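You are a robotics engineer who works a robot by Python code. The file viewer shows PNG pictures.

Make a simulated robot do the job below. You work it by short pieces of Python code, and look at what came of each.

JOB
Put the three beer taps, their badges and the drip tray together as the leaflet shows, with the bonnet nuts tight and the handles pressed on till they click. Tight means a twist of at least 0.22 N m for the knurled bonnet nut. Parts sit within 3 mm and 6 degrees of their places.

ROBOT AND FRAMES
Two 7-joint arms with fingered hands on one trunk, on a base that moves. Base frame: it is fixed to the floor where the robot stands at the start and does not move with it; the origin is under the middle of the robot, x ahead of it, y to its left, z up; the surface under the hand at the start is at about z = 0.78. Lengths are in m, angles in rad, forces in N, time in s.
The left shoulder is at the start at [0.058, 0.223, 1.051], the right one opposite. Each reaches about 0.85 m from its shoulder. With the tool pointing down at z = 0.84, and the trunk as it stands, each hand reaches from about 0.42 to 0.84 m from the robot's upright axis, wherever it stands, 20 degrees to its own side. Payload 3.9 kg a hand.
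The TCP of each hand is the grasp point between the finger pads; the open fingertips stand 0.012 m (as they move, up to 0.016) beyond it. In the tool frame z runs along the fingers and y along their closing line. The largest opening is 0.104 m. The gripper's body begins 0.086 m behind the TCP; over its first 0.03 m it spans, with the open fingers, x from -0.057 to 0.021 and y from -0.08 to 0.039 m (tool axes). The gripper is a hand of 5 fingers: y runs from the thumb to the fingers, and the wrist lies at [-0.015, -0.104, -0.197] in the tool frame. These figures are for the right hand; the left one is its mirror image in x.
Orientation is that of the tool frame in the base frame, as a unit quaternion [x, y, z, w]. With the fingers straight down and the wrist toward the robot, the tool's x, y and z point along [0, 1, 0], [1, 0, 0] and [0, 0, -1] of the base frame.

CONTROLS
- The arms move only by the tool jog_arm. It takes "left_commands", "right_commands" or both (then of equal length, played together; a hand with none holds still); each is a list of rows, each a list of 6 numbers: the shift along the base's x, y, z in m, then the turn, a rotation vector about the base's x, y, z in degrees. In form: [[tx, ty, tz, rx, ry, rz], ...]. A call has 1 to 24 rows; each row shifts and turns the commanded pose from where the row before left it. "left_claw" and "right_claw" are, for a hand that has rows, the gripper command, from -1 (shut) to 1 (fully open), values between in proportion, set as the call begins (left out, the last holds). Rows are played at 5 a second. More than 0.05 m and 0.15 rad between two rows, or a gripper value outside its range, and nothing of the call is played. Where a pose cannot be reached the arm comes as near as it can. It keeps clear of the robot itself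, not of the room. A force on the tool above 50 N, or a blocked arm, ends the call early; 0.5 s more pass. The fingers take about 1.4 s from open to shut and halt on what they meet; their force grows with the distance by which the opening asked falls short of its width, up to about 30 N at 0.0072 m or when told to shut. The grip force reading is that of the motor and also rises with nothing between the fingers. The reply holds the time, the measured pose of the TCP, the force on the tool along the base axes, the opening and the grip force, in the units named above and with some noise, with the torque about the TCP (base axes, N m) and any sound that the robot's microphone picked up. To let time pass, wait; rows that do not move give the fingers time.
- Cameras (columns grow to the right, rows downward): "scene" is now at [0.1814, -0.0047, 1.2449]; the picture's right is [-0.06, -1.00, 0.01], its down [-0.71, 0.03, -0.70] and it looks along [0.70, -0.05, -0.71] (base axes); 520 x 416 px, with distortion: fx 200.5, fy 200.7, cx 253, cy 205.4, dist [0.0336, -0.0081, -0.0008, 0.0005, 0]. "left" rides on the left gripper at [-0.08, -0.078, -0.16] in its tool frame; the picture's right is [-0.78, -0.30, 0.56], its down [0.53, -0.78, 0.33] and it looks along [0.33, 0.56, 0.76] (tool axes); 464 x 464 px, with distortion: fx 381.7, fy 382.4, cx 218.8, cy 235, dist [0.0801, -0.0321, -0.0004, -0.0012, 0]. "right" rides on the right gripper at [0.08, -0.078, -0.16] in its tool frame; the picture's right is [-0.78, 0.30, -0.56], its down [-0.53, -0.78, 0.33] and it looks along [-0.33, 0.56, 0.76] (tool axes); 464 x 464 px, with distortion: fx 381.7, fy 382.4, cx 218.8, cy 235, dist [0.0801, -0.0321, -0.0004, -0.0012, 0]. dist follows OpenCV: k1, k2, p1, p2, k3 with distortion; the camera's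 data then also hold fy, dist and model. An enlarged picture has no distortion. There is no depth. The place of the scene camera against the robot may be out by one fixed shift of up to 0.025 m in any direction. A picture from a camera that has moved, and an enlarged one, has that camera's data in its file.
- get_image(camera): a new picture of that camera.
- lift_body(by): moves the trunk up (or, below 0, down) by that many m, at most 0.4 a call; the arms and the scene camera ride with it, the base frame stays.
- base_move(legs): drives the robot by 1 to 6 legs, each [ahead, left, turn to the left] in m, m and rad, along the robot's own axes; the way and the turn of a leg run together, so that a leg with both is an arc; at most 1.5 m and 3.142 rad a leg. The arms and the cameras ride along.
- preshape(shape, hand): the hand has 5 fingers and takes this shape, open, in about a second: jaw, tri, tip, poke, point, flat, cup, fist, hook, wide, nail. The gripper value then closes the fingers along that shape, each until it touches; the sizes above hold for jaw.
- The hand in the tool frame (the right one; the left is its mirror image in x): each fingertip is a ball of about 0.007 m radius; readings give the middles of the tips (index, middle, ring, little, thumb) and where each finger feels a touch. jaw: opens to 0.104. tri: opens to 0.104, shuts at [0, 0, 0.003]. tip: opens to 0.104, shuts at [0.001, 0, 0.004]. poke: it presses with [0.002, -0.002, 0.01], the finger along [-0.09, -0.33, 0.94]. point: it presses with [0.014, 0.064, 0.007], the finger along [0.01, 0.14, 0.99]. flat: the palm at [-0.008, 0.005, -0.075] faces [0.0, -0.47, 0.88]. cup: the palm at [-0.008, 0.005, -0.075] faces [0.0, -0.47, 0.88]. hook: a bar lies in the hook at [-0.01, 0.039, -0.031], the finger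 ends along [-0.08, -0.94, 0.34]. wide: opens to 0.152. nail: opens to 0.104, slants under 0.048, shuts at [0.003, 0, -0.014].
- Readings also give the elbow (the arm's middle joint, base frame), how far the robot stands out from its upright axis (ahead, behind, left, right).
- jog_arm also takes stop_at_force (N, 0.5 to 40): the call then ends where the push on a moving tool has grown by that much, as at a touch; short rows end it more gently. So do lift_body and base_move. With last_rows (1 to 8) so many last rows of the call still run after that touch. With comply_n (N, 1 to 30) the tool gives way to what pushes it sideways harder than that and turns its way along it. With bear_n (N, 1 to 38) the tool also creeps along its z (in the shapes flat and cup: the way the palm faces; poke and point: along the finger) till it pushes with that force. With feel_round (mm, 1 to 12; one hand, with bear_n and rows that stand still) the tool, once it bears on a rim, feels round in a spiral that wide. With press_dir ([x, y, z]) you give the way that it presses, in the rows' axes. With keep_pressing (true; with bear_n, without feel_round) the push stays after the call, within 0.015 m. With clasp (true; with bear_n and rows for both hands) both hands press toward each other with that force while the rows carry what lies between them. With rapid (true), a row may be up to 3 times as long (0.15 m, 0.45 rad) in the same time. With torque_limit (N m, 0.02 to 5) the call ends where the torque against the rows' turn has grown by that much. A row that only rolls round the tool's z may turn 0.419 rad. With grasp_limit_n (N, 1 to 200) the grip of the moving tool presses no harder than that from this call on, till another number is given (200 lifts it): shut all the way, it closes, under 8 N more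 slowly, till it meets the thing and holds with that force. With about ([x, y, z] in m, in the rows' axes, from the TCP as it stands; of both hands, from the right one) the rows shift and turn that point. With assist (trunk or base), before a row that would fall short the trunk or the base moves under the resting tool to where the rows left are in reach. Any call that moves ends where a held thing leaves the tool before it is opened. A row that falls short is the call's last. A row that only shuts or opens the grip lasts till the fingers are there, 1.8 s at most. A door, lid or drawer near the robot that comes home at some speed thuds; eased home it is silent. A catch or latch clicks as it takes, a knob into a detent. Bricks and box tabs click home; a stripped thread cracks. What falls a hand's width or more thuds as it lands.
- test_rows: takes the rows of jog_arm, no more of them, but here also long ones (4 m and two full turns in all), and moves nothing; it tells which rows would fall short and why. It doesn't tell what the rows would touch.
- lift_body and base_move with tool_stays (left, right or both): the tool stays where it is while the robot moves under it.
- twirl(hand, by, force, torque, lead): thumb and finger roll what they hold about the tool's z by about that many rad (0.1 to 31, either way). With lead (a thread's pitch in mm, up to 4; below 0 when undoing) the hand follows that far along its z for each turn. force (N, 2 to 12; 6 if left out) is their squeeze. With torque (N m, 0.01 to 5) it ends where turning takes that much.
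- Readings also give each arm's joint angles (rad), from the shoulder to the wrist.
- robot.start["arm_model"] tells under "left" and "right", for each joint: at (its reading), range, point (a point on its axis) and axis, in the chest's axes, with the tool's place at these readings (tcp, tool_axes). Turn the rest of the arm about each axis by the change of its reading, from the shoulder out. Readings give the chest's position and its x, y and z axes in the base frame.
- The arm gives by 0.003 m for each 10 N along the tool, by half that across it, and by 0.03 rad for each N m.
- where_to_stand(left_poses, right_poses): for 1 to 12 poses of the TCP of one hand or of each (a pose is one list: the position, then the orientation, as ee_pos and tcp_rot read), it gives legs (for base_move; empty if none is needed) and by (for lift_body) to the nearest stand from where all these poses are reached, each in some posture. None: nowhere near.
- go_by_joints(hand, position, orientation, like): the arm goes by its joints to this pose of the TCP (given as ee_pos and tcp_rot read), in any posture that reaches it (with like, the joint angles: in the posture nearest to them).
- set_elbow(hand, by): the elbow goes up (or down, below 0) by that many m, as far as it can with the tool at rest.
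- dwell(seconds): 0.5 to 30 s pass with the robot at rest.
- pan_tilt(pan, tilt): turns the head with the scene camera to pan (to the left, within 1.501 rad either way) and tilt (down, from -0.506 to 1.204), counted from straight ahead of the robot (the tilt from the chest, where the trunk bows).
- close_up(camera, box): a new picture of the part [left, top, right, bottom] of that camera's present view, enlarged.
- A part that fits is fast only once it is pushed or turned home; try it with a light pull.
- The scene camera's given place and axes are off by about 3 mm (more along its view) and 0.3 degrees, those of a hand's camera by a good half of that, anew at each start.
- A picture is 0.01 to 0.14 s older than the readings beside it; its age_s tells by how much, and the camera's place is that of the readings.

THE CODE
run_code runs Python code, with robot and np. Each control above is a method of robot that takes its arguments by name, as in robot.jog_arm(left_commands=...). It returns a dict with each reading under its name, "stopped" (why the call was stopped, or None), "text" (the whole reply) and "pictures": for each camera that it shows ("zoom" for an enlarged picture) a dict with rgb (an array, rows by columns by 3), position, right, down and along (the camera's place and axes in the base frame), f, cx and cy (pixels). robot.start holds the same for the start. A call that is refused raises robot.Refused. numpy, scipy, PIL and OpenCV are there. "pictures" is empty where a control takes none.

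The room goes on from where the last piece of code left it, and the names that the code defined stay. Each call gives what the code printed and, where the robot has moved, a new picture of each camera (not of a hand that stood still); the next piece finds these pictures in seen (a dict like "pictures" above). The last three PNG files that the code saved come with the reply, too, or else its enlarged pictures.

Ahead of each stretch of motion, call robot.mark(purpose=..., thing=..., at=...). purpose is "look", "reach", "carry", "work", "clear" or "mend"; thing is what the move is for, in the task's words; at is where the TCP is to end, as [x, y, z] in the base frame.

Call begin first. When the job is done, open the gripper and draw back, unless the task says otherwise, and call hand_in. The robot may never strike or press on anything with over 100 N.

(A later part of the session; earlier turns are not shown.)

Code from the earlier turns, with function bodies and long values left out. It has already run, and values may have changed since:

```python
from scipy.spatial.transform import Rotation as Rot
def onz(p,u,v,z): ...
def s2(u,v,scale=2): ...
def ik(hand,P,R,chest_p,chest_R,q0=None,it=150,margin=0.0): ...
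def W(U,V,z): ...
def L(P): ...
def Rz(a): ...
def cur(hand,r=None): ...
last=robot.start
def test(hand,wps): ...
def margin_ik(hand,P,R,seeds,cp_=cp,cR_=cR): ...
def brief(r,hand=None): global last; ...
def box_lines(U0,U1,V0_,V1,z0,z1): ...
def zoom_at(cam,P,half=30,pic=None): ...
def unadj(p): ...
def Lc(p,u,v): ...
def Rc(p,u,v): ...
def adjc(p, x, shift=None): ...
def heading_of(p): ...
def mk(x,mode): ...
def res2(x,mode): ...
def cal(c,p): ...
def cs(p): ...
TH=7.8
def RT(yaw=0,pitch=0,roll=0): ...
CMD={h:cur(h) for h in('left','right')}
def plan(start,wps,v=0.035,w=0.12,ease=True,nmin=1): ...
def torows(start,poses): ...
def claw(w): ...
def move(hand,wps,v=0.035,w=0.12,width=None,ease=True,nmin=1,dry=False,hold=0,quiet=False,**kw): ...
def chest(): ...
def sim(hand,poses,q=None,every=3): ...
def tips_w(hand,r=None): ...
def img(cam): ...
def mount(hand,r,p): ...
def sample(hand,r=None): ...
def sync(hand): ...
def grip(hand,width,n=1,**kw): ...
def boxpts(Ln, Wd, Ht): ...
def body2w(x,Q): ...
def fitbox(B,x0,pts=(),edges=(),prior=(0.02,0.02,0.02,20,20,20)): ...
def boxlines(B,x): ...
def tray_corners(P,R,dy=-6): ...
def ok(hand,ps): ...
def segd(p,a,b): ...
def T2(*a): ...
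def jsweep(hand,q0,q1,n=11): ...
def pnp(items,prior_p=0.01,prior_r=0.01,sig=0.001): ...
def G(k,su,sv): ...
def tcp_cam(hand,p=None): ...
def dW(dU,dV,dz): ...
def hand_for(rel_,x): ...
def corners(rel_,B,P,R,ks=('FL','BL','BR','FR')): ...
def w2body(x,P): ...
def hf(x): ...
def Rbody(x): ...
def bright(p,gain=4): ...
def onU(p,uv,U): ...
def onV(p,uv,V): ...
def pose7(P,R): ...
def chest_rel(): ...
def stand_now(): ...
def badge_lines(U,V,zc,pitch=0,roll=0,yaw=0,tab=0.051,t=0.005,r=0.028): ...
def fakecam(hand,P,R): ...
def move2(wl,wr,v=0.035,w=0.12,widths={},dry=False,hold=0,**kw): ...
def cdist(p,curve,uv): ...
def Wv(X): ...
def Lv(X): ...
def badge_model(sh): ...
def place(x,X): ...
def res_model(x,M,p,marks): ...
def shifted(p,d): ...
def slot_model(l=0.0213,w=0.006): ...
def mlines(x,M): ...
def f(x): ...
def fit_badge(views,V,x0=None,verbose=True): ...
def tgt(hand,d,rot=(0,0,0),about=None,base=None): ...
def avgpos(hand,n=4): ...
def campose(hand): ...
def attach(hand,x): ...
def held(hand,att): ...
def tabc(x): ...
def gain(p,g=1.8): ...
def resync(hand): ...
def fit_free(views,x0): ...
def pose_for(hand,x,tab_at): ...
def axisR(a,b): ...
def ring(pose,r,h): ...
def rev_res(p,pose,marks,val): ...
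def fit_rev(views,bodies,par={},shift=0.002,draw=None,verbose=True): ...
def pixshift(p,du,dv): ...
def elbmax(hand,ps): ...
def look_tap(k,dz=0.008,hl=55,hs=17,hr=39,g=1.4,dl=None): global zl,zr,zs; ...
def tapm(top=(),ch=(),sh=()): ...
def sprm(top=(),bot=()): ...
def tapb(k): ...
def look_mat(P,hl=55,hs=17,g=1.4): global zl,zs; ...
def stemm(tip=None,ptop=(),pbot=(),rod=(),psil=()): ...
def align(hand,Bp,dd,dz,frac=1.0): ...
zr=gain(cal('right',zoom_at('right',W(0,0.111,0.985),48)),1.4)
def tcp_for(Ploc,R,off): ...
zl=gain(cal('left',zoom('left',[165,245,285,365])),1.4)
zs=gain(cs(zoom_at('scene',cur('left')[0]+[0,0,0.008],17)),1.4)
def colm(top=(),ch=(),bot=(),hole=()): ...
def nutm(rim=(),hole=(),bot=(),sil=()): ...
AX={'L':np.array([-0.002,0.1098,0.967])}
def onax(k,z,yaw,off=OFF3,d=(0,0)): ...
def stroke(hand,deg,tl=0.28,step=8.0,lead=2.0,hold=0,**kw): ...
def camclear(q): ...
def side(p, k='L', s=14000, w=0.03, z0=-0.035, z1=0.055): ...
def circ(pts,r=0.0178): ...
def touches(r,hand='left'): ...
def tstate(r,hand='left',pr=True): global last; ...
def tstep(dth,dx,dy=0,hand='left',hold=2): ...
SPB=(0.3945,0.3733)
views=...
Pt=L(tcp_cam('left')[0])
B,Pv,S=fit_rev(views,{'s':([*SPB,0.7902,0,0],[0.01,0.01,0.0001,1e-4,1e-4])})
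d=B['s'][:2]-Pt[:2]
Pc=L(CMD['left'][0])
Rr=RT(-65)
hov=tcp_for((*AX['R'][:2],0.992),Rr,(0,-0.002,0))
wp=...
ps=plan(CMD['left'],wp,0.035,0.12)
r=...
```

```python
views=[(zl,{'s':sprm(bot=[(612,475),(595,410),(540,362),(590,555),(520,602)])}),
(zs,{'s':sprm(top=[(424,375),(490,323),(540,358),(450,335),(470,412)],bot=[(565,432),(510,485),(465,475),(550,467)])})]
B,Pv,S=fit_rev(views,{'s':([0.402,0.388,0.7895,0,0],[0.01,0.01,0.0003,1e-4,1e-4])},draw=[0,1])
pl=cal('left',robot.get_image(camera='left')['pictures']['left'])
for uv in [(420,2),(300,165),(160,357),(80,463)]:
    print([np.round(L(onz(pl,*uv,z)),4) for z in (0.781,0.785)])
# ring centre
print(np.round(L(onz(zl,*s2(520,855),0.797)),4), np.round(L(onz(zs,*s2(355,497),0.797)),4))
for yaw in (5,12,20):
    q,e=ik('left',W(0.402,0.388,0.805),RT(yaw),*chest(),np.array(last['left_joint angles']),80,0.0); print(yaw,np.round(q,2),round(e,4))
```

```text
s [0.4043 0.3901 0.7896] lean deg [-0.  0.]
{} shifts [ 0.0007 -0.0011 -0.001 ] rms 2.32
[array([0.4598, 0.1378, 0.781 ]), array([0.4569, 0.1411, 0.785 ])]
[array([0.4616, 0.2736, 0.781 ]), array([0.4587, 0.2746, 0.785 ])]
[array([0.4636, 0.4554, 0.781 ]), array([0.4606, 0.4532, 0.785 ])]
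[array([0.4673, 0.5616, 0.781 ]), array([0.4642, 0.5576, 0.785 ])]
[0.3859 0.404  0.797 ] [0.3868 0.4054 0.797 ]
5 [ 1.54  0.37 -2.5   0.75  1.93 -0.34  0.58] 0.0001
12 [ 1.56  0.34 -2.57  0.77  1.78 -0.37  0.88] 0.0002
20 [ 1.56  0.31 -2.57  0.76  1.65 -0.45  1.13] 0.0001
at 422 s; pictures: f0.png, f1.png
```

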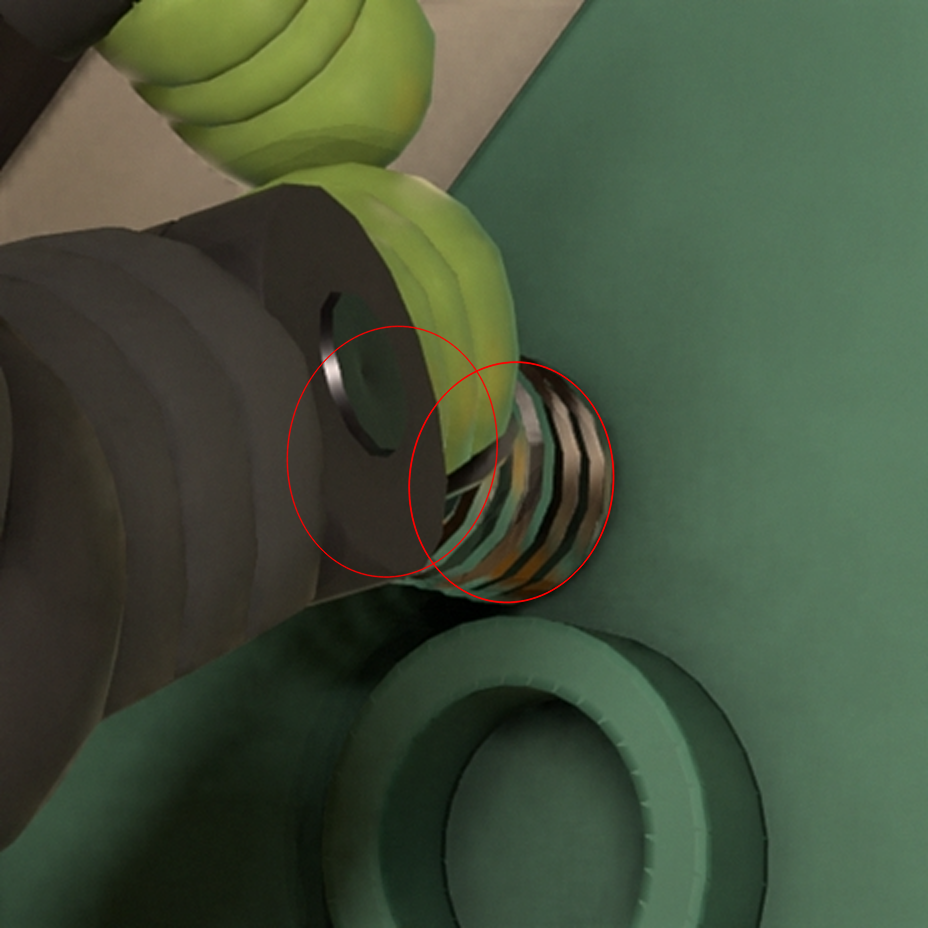

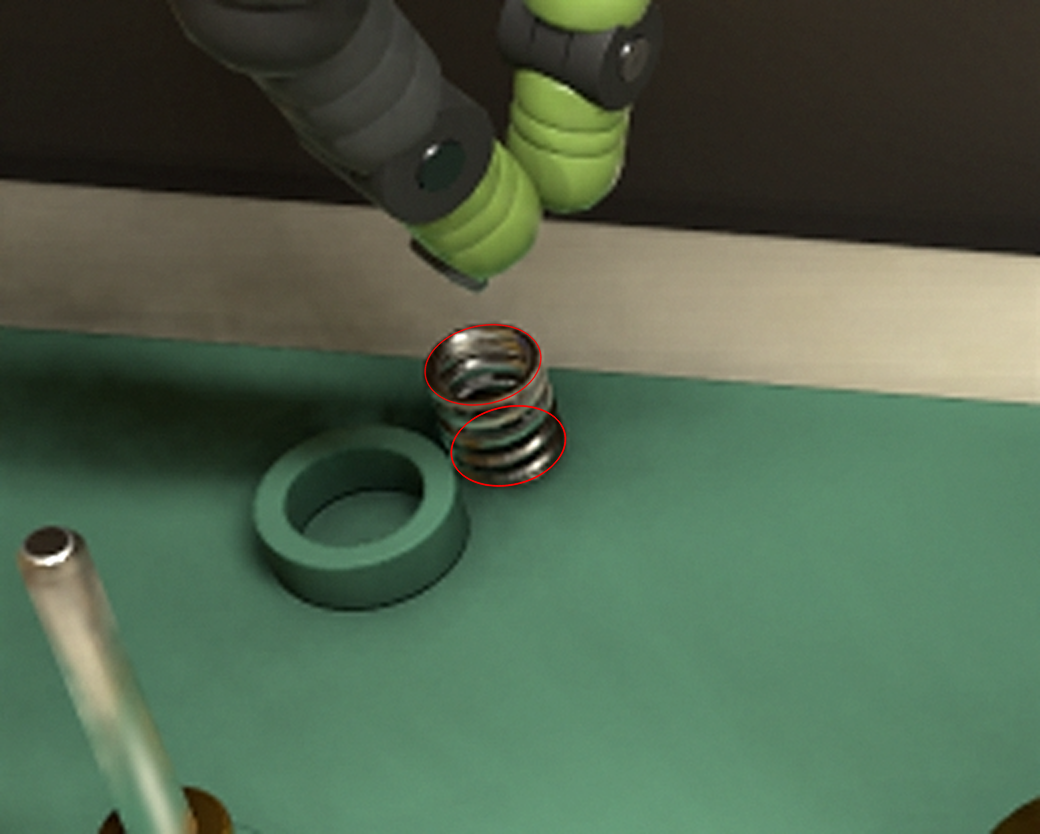

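```python
resync('left')
SPB=(0.4043,0.390)
w1=[(W(0.372,0.378,0.872),RT(5))]
hv=tcp_for((*SPB,0.828),RT(27),(0,-0.0015,0))
w2=[(W(0.378,0.381,0.866),RT(16)),(W(0.396,0.387,0.848),RT(25)),(hv,RT(27))]
ps=plan(CMD['left'],w1+w2+[(hv-[0,0,0.023],RT(27))],0.02,0.12); print(ok('left',ps)); elbmax('left',ps); sim('left',ps,every=2)
```

```text
True
elbow V max 0.472 (worst posture 0.500)
0 0.0002 [ 1.53  0.57 -2.06  0.85  2.09 -0.52 -0.3 ] tcp [0.387 0.372 0.857] elb [0.021 0.468 1.173] wr [0.296 0.424 1.055]
2 0.0002 [ 1.7   0.56 -2.36  1.04  1.91 -0.38  0.25] tcp [0.376 0.374 0.868] elb [0.021 0.468 1.217] wr [0.277 0.408 1.065]
4 0.0002 [ 1.8   0.48 -2.57  1.13  1.63 -0.35  0.87] tcp [0.372 0.377 0.872] elb [0.028 0.448 1.246] wr [0.267 0.389 1.069]
6 0.0001 [ 1.79  0.43 -2.57  1.11  1.46 -0.48  1.24] tcp [0.377 0.38  0.867] elb [0.035 0.434 1.242] wr [0.272 0.369 1.064]
8 0.0001 [ 1.66  0.34 -2.53  0.88  1.55 -0.57  1.29] tcp [0.4   0.388 0.842] elb [0.049 0.405 1.204] wr [0.299 0.357 1.04 ]
10 0.0001 [ 1.55  0.3  -2.51  0.73  1.59 -0.56  1.24] tcp [0.406 0.391 0.812] elb [0.052 0.392 1.17 ] wr [0.306 0.357 1.009]
11 0.0002 [ 1.53  0.29 -2.5   0.71  1.59 -0.56  1.24] tcp [0.406 0.391 0.805] elb [0.052 0.389 1.164] wr [0.306 0.357 1.002]
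at 422 s; pictures: scene
```

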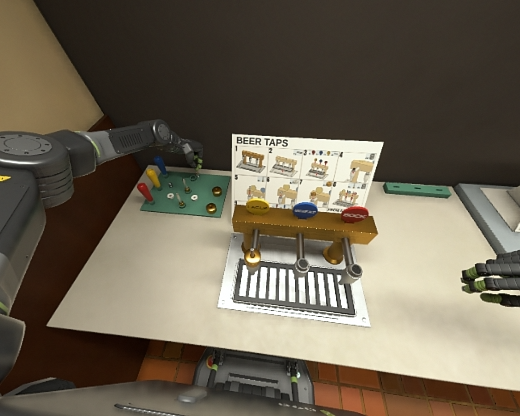

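```python
robot.mark(purpose='mend',thing='spring',at=list(map(float,W(*SPB,0.805))))
r=move('left',w1,v=0.02)
brief(robot.preshape(shape='tri',hand='left'),'left')
hv=tcp_for((*SPB,0.828),RT(27),(-0.0003,-0.0006,0)); w2[-1]=(hv,RT(27))
r=move('left',w2,v=0.009,w=0.1,width=0.026)
look_mat((*SPB,0.797),hl=50,hs=14)
print(np.round(last['left_fingertips'],4))
```

```text
t=424.1 stop=None
 left UVz=[0.3712 0.3776 0.8703] zaxis=[ 0.007 -0.002 -1.   ] yaw=5.0 F=[-0.6  0.8  0.1] T=[-0.02 -0.01 -0.03] w=0.0000 gf=3.9 q=[ 1.71  0.58 -2.31  1.16  1.34 -0.52  1.  ]
  | left joints allow a turn about the tool's z of: [0.175, -1.396]
  meas-cmd [-0.0008 -0.0004 -0.0017] 0.41
t=425.0 stop=None
 left UVz=[0.3713 0.3779 0.8701] zaxis=[ 0.006 -0.003 -1.   ] yaw=5.1 F=[0.4 0.2 0.5] T=[-0.01 -0.01  0.  ] w=0.0964 gf=0.0 q=[ 1.71  0.58 -2.31  1.16  1.35 -0.52  1.  ]
t=427.6 stop=None
 left UVz=[0.4023 0.3895 0.8264] zaxis=[ 0.007  0.003 -1.   ] yaw=27.2 F=[ 0.4  0.1 -0.3] T=[-0.01 -0.03 -0.02] w=0.0264 gf=0.0 q=[ 1.5   0.42 -2.15  0.82  1.24 -0.72  1.27]
  | left joints allow a turn about the tool's z of: [0.349, -0.524]
  meas-cmd [-0.0024 -0.001  -0.0016] 0.45
[[-0.0096  0.0211  0.004 ]
 [ 0.0085  0.0192  0.0056]
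 [ 0.0254 -0.0072 -0.0555]
 [ 0.0367 -0.0079 -0.0615]
 [-0.0005 -0.0197  0.0026]]
at 428 s; pictures: scene, left, zl.png, zs.png
```

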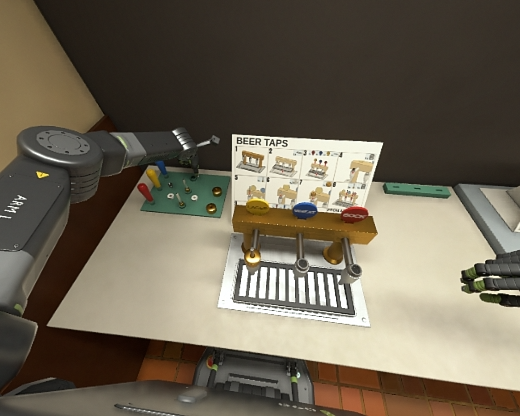

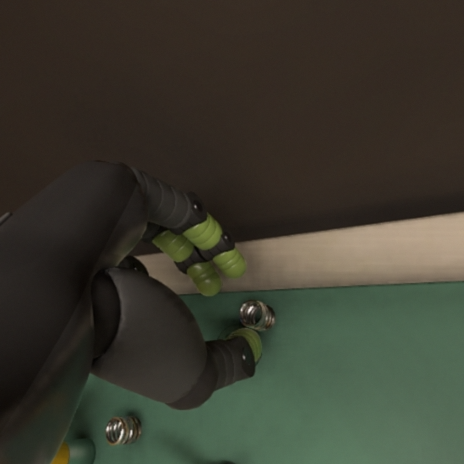

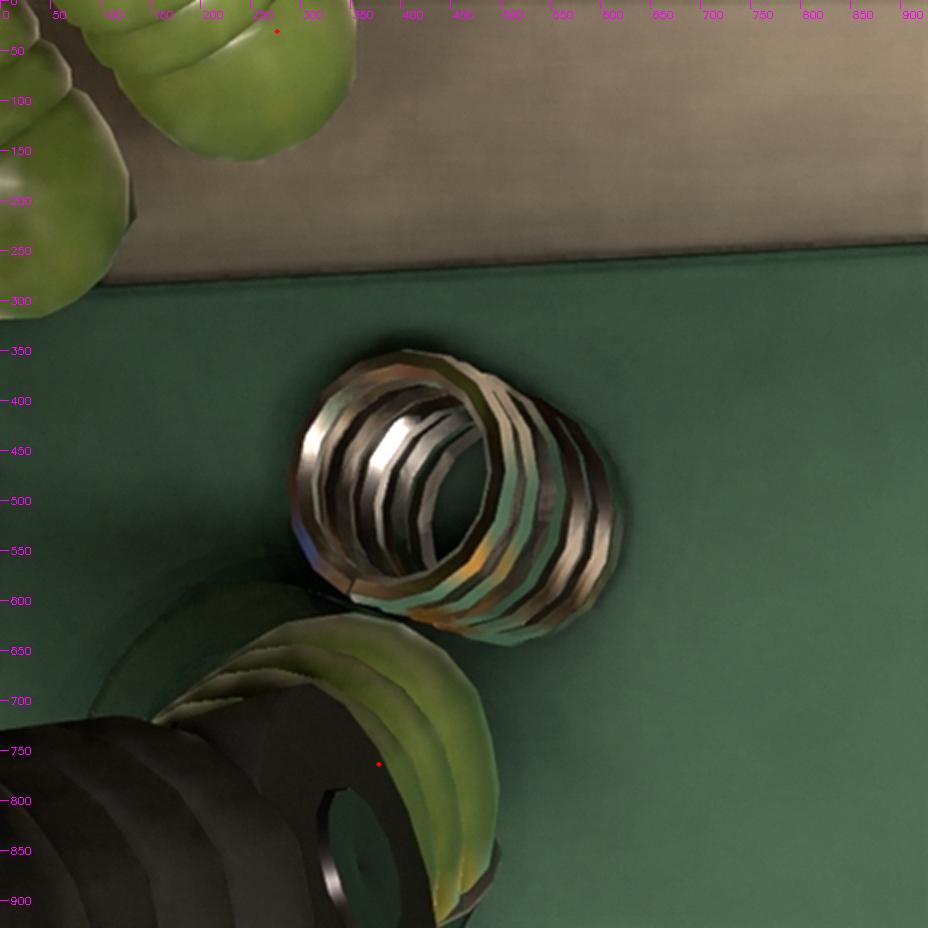

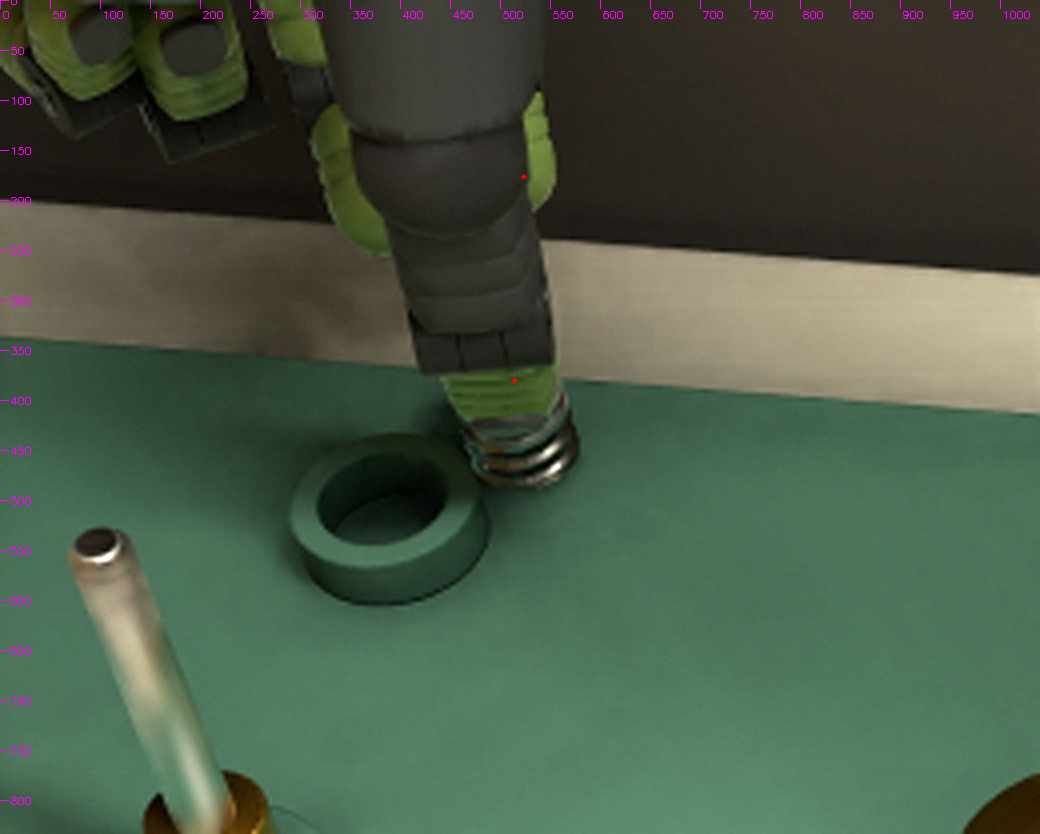

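```python
v2=[(zl,{'s':sprm(top=[(410,349),(330,385),(292,460),(290,505),(320,570),(460,358)],bot=[(622,520),(605,450),(600,595),(550,633),(510,645)])}),views[0]]
B,Pv,S=fit_rev(v2,{'s':([*SPB,0.789,0,0],[0.01,0.01,0.004,1e-4,1e-4])},shift=0.001)
B,Pv,S=fit_rev(v2[:1],{'s':([*SPB,0.7893,0,0],[0.01,0.01,0.0001,1e-4,1e-4])},draw=[0])
P,R=tcp_cam('left'); Pt=L(P); print('tcp',Pt,'offset',np.round(B['s'][:3]-Pt,4), 'cmd',L(CMD['left'][0]))
```

```text
s [0.403  0.3899 0.7916] lean deg [ 0. -0.]
{} shifts [-0.      0.0004 -0.0007] rms 2.03
s [0.4034 0.3912 0.7894] lean deg [0. 0.]
{} shifts [] rms 3.09
tcp [0.4013 0.3913 0.8274] offset [ 0.0021 -0.0001 -0.038 ] cmd [0.4047 0.3905 0.828 ]
at 428 s; pictures: f0.png
```

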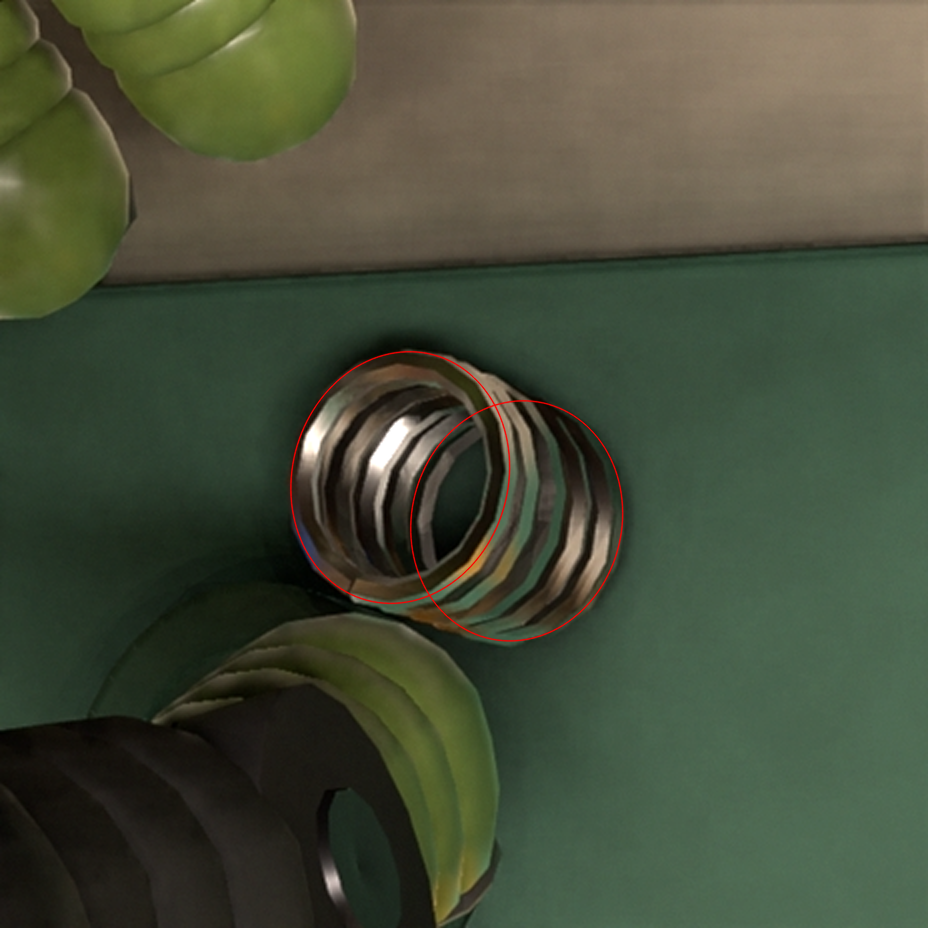

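```python
r=move('left',[tgt('left',(0.0017,0.0003,-0.010)),tgt('left',(0.0017,0.0003,-0.0218))],v=0.008,stop_at_force=3)
if not r['stopped']:
    r=grip('left',0,n=1,grasp_limit_n=3)
print(np.round(last['left_fingertips'],4))
look_mat((*SPB,0.797),hl=50,hs=14)
```

```text
t=429.2 stop=None
 left UVz=[0.406  0.3905 0.8056] zaxis=[ 0.005  0.004 -1.   ] yaw=27.0 F=[-0.5  0.2 -0.3] T=[ 0.    0.02 -0.03] w=0.0271 gf=0.1 q=[ 1.44  0.38 -2.13  0.72  1.26 -0.68  1.23]
  | left joints allow a turn about the tool's z of: [0.349, -0.524]
  meas-cmd [-0.0004 -0.0003 -0.0006] 0.36
t=430.6 stop=None
 left UVz=[0.4059 0.3908 0.8058] zaxis=[ 0.004  0.002 -1.   ] yaw=27.2 F=[-0.4  0.2 -0.2] T=[ 0.02 -0.   -0.03] w=0.0060 gf=2.1 q=[ 1.44  0.38 -2.13  0.72  1.26 -0.69  1.23]
  | left_mean force: [-0.1, 0.04, 0.26]
  | left_touch: [[-0.0045, 0.0046, 0.0049], [0.0067, 0.0059, 0.0038], -, -, [0.0022, -0.0077, 0.0031]]
  | right_mean force: [-0.18, -0.03, -0.28]
  | left joints allow a turn about the tool's z of: [0.349, -0.524]
[[-0.0092  0.008   0.004 ]
 [ 0.0091  0.0114  0.0041]
 [ 0.0244 -0.0072 -0.0587]
 [ 0.0362 -0.0077 -0.0649]
 [-0.0009 -0.0129  0.0029]]
at 431 s; pictures: scene, left, zl.png, zs.png
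```

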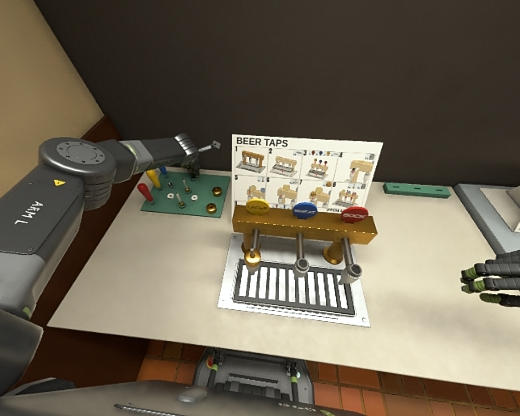

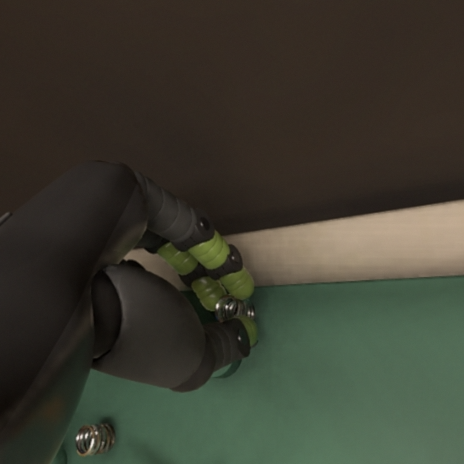

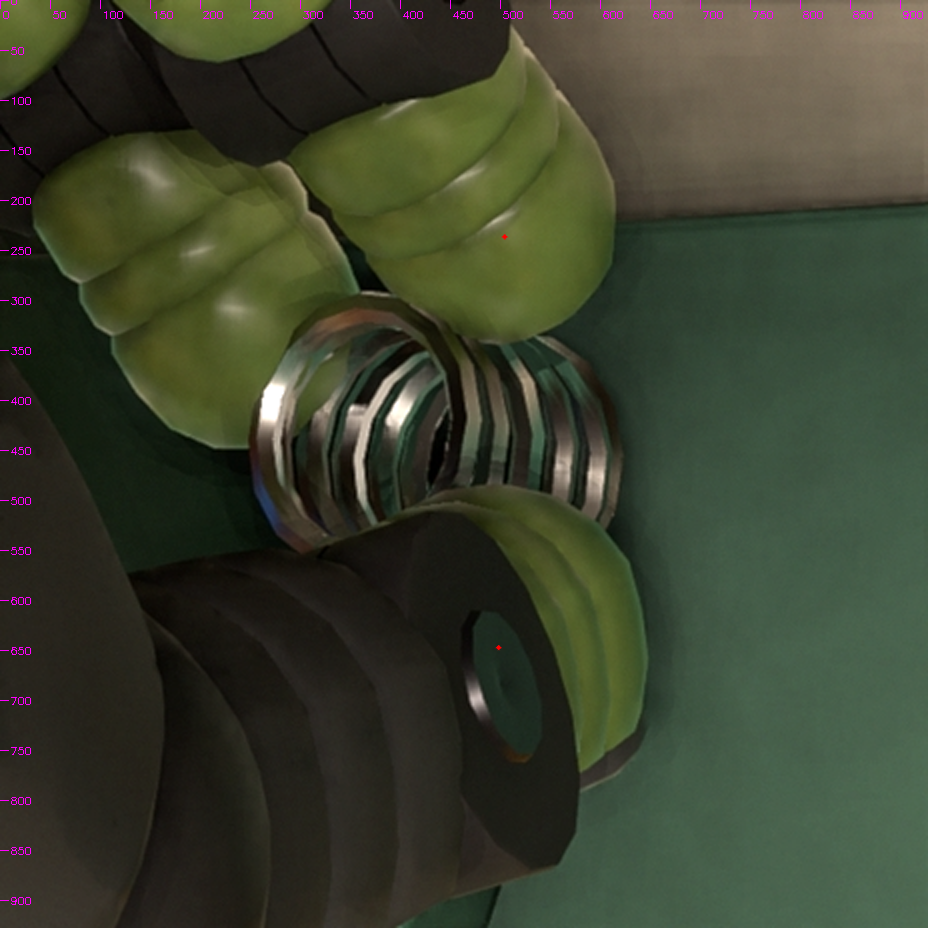

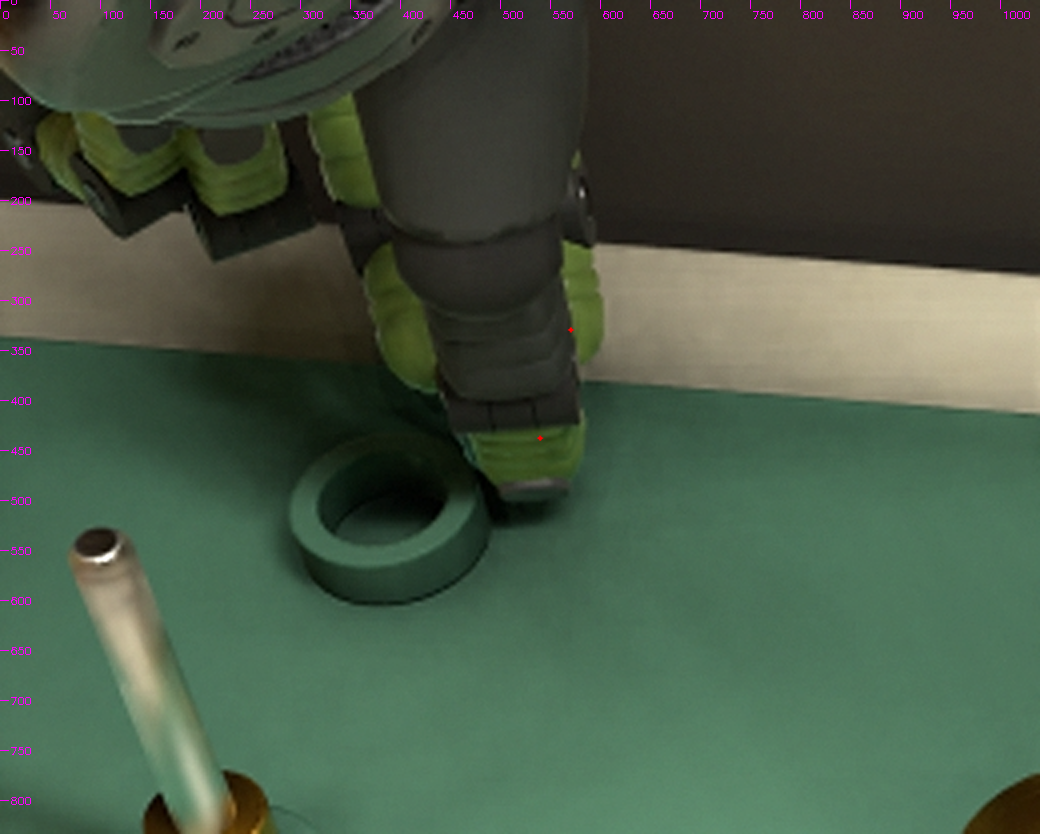

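```python
def intool(B,h=0.0):
    P,R=tcp_cam('left'); ax=Rz(TH)@axisR(B[3],B[4])[:,2]
    return np.round(R.T@(W(*B[:3])+ax*h-P),4), np.round(np.degrees(R.T@-ax)[:2],1)
v2=[(zl,{'s':sprm(top=[(370,291),(300,328),(258,400),(250,450),(262,510),(300,550),(420,308)],bot=[(622,465),(610,405),(580,360),(612,520)])})]
B,Pv,S=fit_rev(v2,{'s':([*SPB,0.7895,0,0],[0.01,0.01,0.001,0.2,0.2])}); print(intool(B['s'],0.012))
robot.mark(purpose='carry',thing='spring',at=list(map(float,W(*AX['R'][:2],0.979))))
r=move('left',[tgt('left',(0,0,0.008)),tgt('left',(-0.004,-0.002,0.026))],v=0.008)
print(np.round(last['left_fingertips'],4))
Pt=L(tcp_cam('left')[0]); look_mat((Pt[0],Pt[1],Pt[2]-0.008),hl=50,hs=14)
```

```text
s [0.4061 0.3907 0.7905] lean deg [0.1 7.1]
{} shifts [] rms 1.37
(array([0.001 , 0.0008, 0.004 ]), array([-6.1, -3.6]))
t=432.0 stop=None
 left UVz=[0.4014 0.3875 0.8313] zaxis=[ 0.004  0.002 -1.   ] yaw=26.9 F=[-0.3 -0.5 -0.6] T=[ 0.01  0.03 -0.01] w=0.0059 gf=3.2 q=[ 1.51  0.43 -2.13  0.84  1.22 -0.74  1.28]
  | left_touch: [[-0.004, 0.0056, 0.0039], [0.0068, 0.0056, 0.0041], -, -, [0.0024, -0.0069, 0.0033]]
  | left joints allow a turn about the tool's z of: [0.349, -0.524]
  meas-cmd [-0.001  -0.0013 -0.0009] 0.27
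[[-0.0092  0.008   0.004 ]
 [ 0.0091  0.0114  0.0041]
 [ 0.0251 -0.0052 -0.06  ]
 [ 0.0359 -0.0069 -0.0658]
 [-0.0009 -0.0129  0.0029]]
at 432 s; pictures: scene, left, zl.png, zs.png
```

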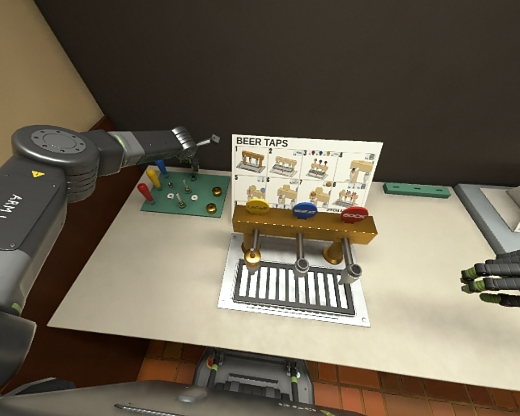

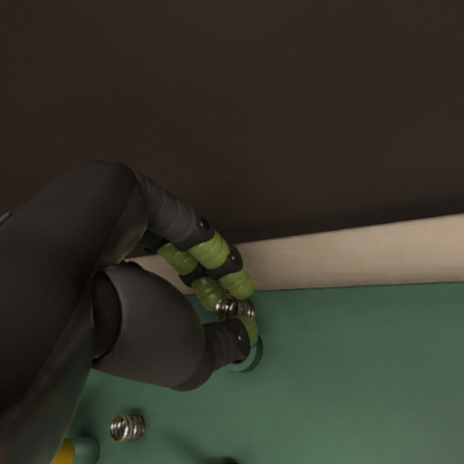

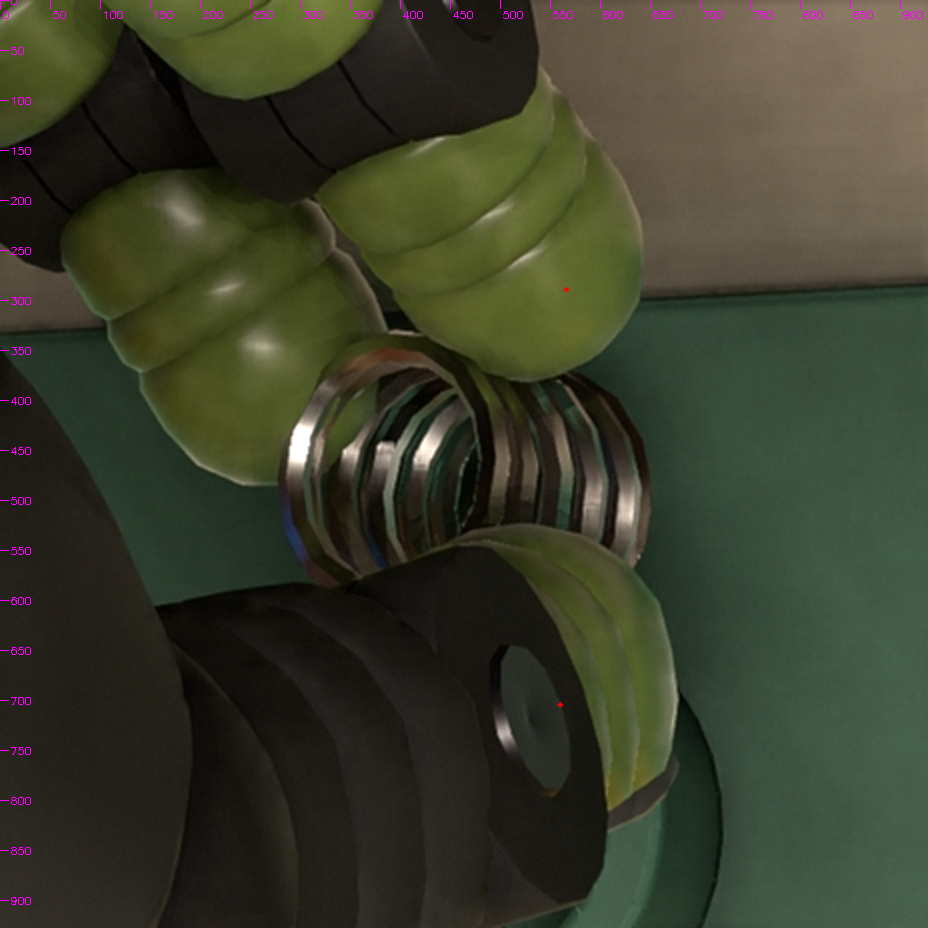

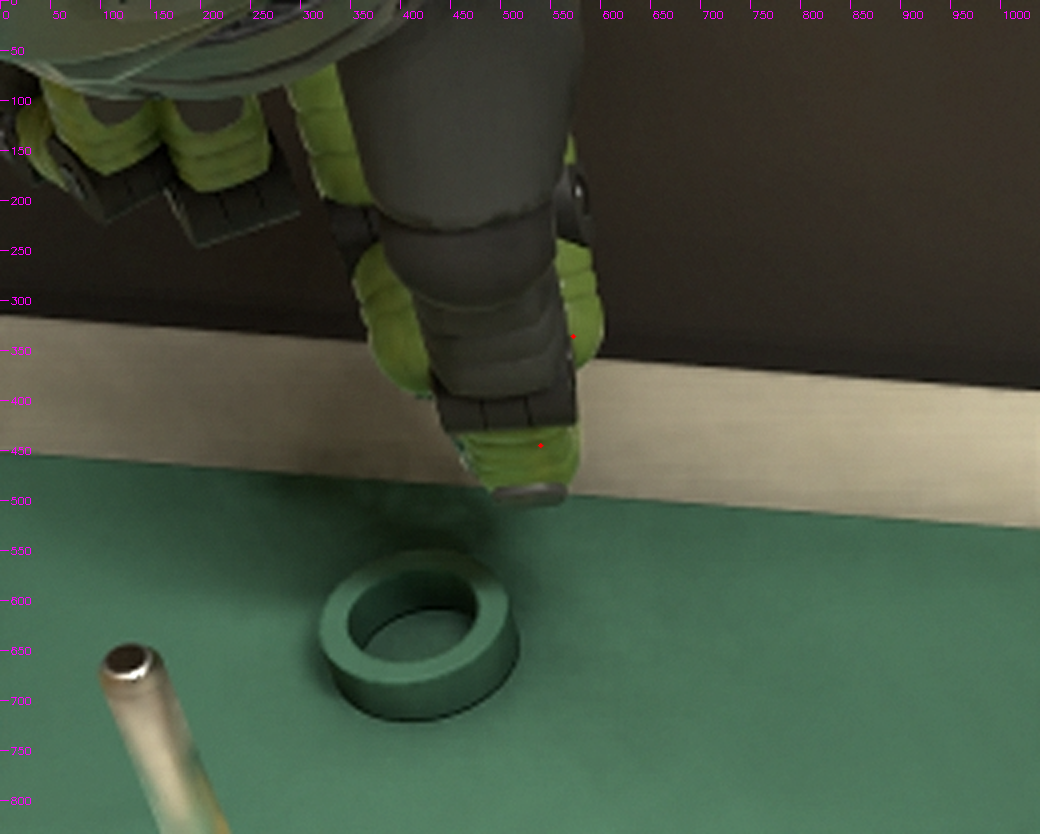

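```python
def heldfit(B):
    P,R=tcp_cam('left'); ax=Rz(TH)@axisR(B[3],B[4])[:,2]
    return R.T@(W(*B[:3])-P), R.T@-ax
def holdpose(Ploc,yaw,c,a):
    """TCP pose that puts the held part's foot (tool point c, down-axis a) at Ploc, upright"""
    a=np.array(a)/np.linalg.norm(a); v=np.cross(a,[0,0,1.]); s=np.linalg.norm(v)
    Q=Rot.from_rotvec(v/s*np.arcsin(s)).as_matrix() if s>1e-9 else np.eye(3)
    R=RT(yaw)@Q; return W(*Ploc)-R@np.array(c),R
v2=[(zl,{'s':sprm(top=[(398,329),(328,366),(286,438),(279,488),(290,548),(325,585),(448,346)],bot=[(650,500),(638,440),(605,395),(640,555)])})]
B,Pv,S=fit_rev(v2,{'s':([Pt[0],Pt[1],Pt[2]-0.016,0,0],[0.01,0.01,0.0007,0.2,0.2])}); c,a=heldfit(B['s']); print(np.round(c,4),np.round(np.degrees(a[:2]),1))
hov=holdpose((*AX['R'][:2],0.976),-65,c,a); print(L(hov[0]))
wp=[(W(0.385,0.378,0.87),RT(18)),(W(0.345,0.36,0.925),RT(0)),(W(0.27,0.32,0.985),RT(-25)),(W(0.16,0.25,1.03),RT(-50)),(W(0.07,0.18,1.052),RT(-63)),(W(0.025,0.09,1.052),RT(-65)),(W(0.005,-0.02,1.04),hov[1]),(W(-0.002,-0.095,1.015),hov[1]),hov]
ps=plan(CMD['left'],wp,0.035,0.12); print(len(ps))
if ok('left',ps) and elbmax('left',ps)<0.605:
    r=move('left',wp)
    look_tap('R',dz=0.008,hl=55,hs=17,hr=50)
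```

```text
s [0.4027 0.3897 0.816 ] lean deg [-0.6  6.6]
{} shifts [] rms 1.34
[-0.0003  0.0001  0.0159] [-6.  -2.8]
[-0.0034 -0.1094  0.9918]
26
elbow V max 0.572 (worst posture 0.579)
t=438.4 stop=None
 left UVz=[-0.0061 -0.1101  0.991 ] zaxis=[ 0.114 -0.003 -0.994] yaw=-65.0 F=[ 0.4 -0.5 -0.3] T=[ 0.01  0.01 -0.03] w=0.0064 gf=2.6 q=[ 1.8  -0.08 -1.76  2.    0.97 -1.01  1.17]
  | left_touch: [[-0.0043, 0.0059, 0.0046], [0.0064, 0.0059, 0.0046], -, -, [0.0027, -0.0069, 0.0027]]
  | left joints allow a turn about the tool's z of: [2.094, -1.047]
  meas-cmd [-0.0026 -0.0007 -0.0008] 0.25
at 438 s; pictures: scene, left, zl.png, zs.png, zr.png
```

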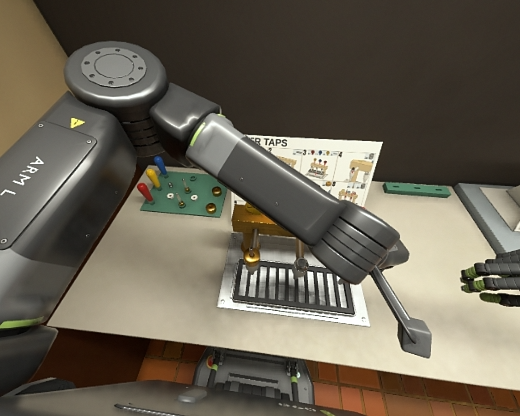

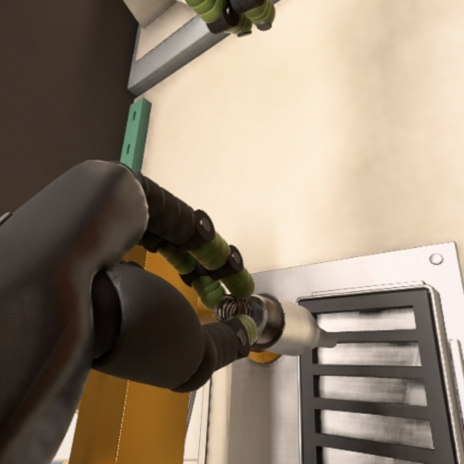

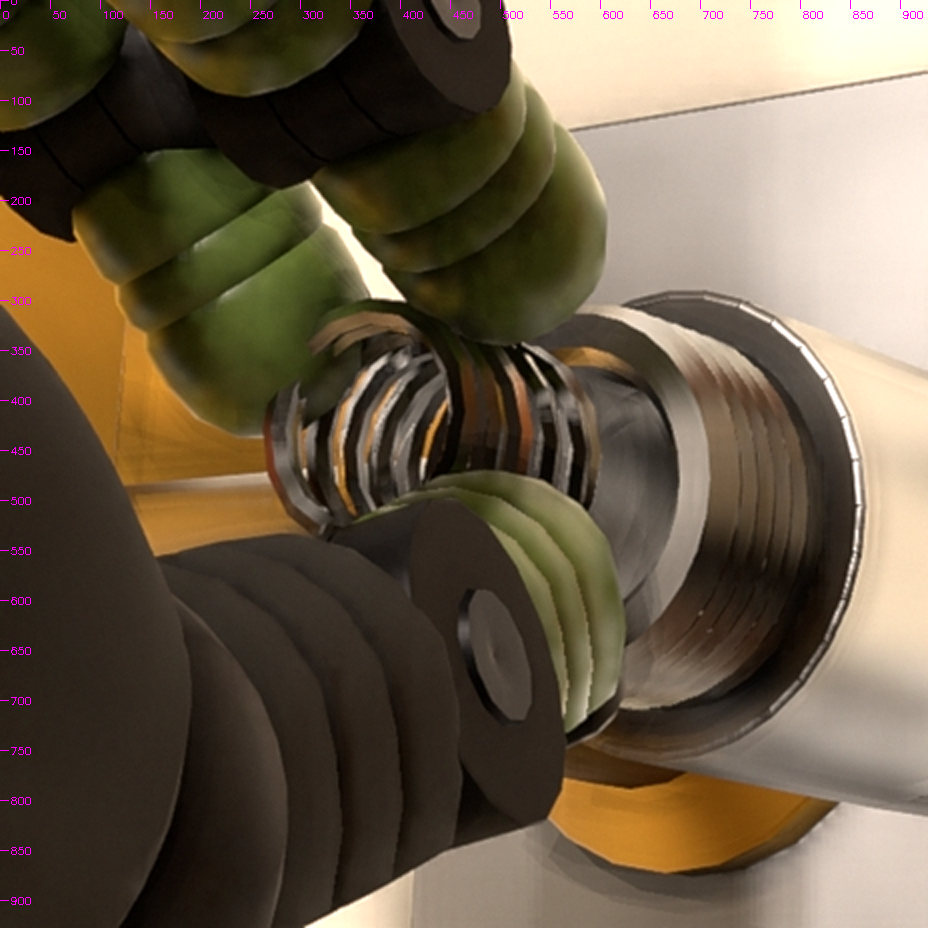

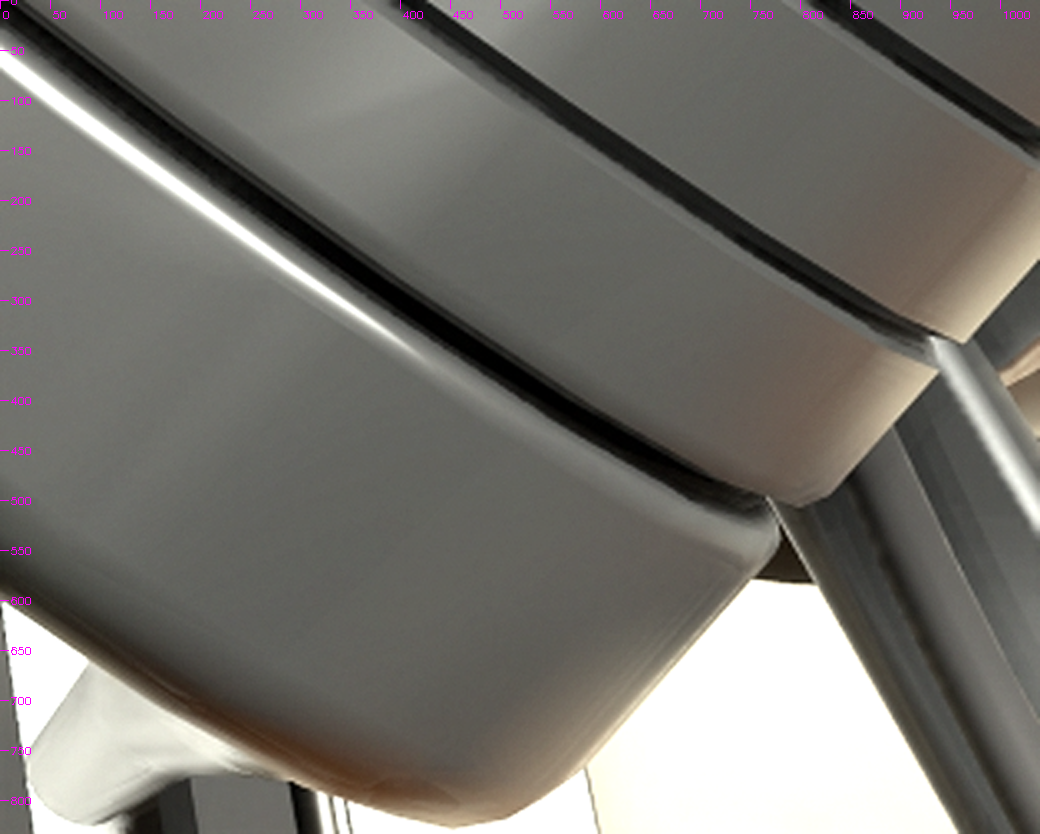

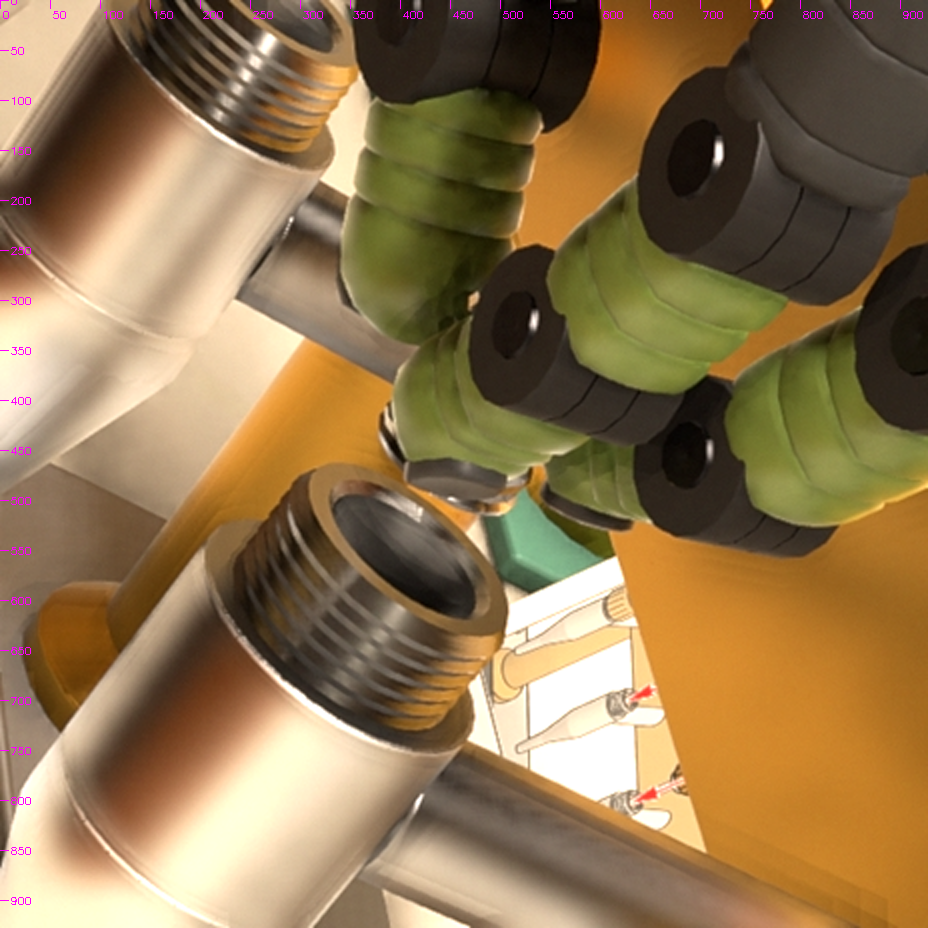

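```python
views=[(zl,{'tap':tapm(top=[(600,306),(660,337),(700,420),(709,470),(695,560),(660,615),(630,640)],ch=[(580,347),(640,375),(672,430),(679,480)],sh=[(700,292),(790,335),(845,420),(862,510),(835,630),(760,725),(650,760)]),
 's':sprm(top=[(375,298),(310,330),(270,405),(264,450),(278,505),(312,538),(425,315)],bot=[(599,460),(590,405),(560,362),(590,510)])}),
(zr,{'tap':tapm(top=[(310,480),(345,464),(480,550),(507,610),(480,645),(420,635),(340,570),(312,520)],ch=[(332,495),(355,481),(420,505),(480,570),(490,610),(460,622),(400,600),(345,545)],sh=[(206,555),(215,615),(280,690),(370,745),(440,752),(472,720)]),
 's':sprm(bot=[(379,425),(390,462),(470,513),(500,513),(528,485)])})]
B,Pv,S=fit_rev(views,{'tap':tapb('R'),'s':([*AX['R'][:2],0.975,0,0],[0.01,0.01,0.005,0.1,0.1])},draw=[0,1],shift=0.004)
dd=B['s'][:3]-B['tap'][:3]; print('spring - tap',np.round(dd,4)); print(intool(B['s'],0))
```

```text
tap [-0.0015 -0.1098  0.9684] lean deg [-0. -0.]
s [-0.0041 -0.1097  0.9779] lean deg [-6.4  2.2]
{} shifts [0.0013 0.0063 0.0008] rms 3.54
spring - tap [-0.0026  0.0001  0.0095]
(array([-0.0002,  0.    ,  0.0138]), array([-0.9,  1.9]))
at 438 s; pictures: f0.png, f1.png
```

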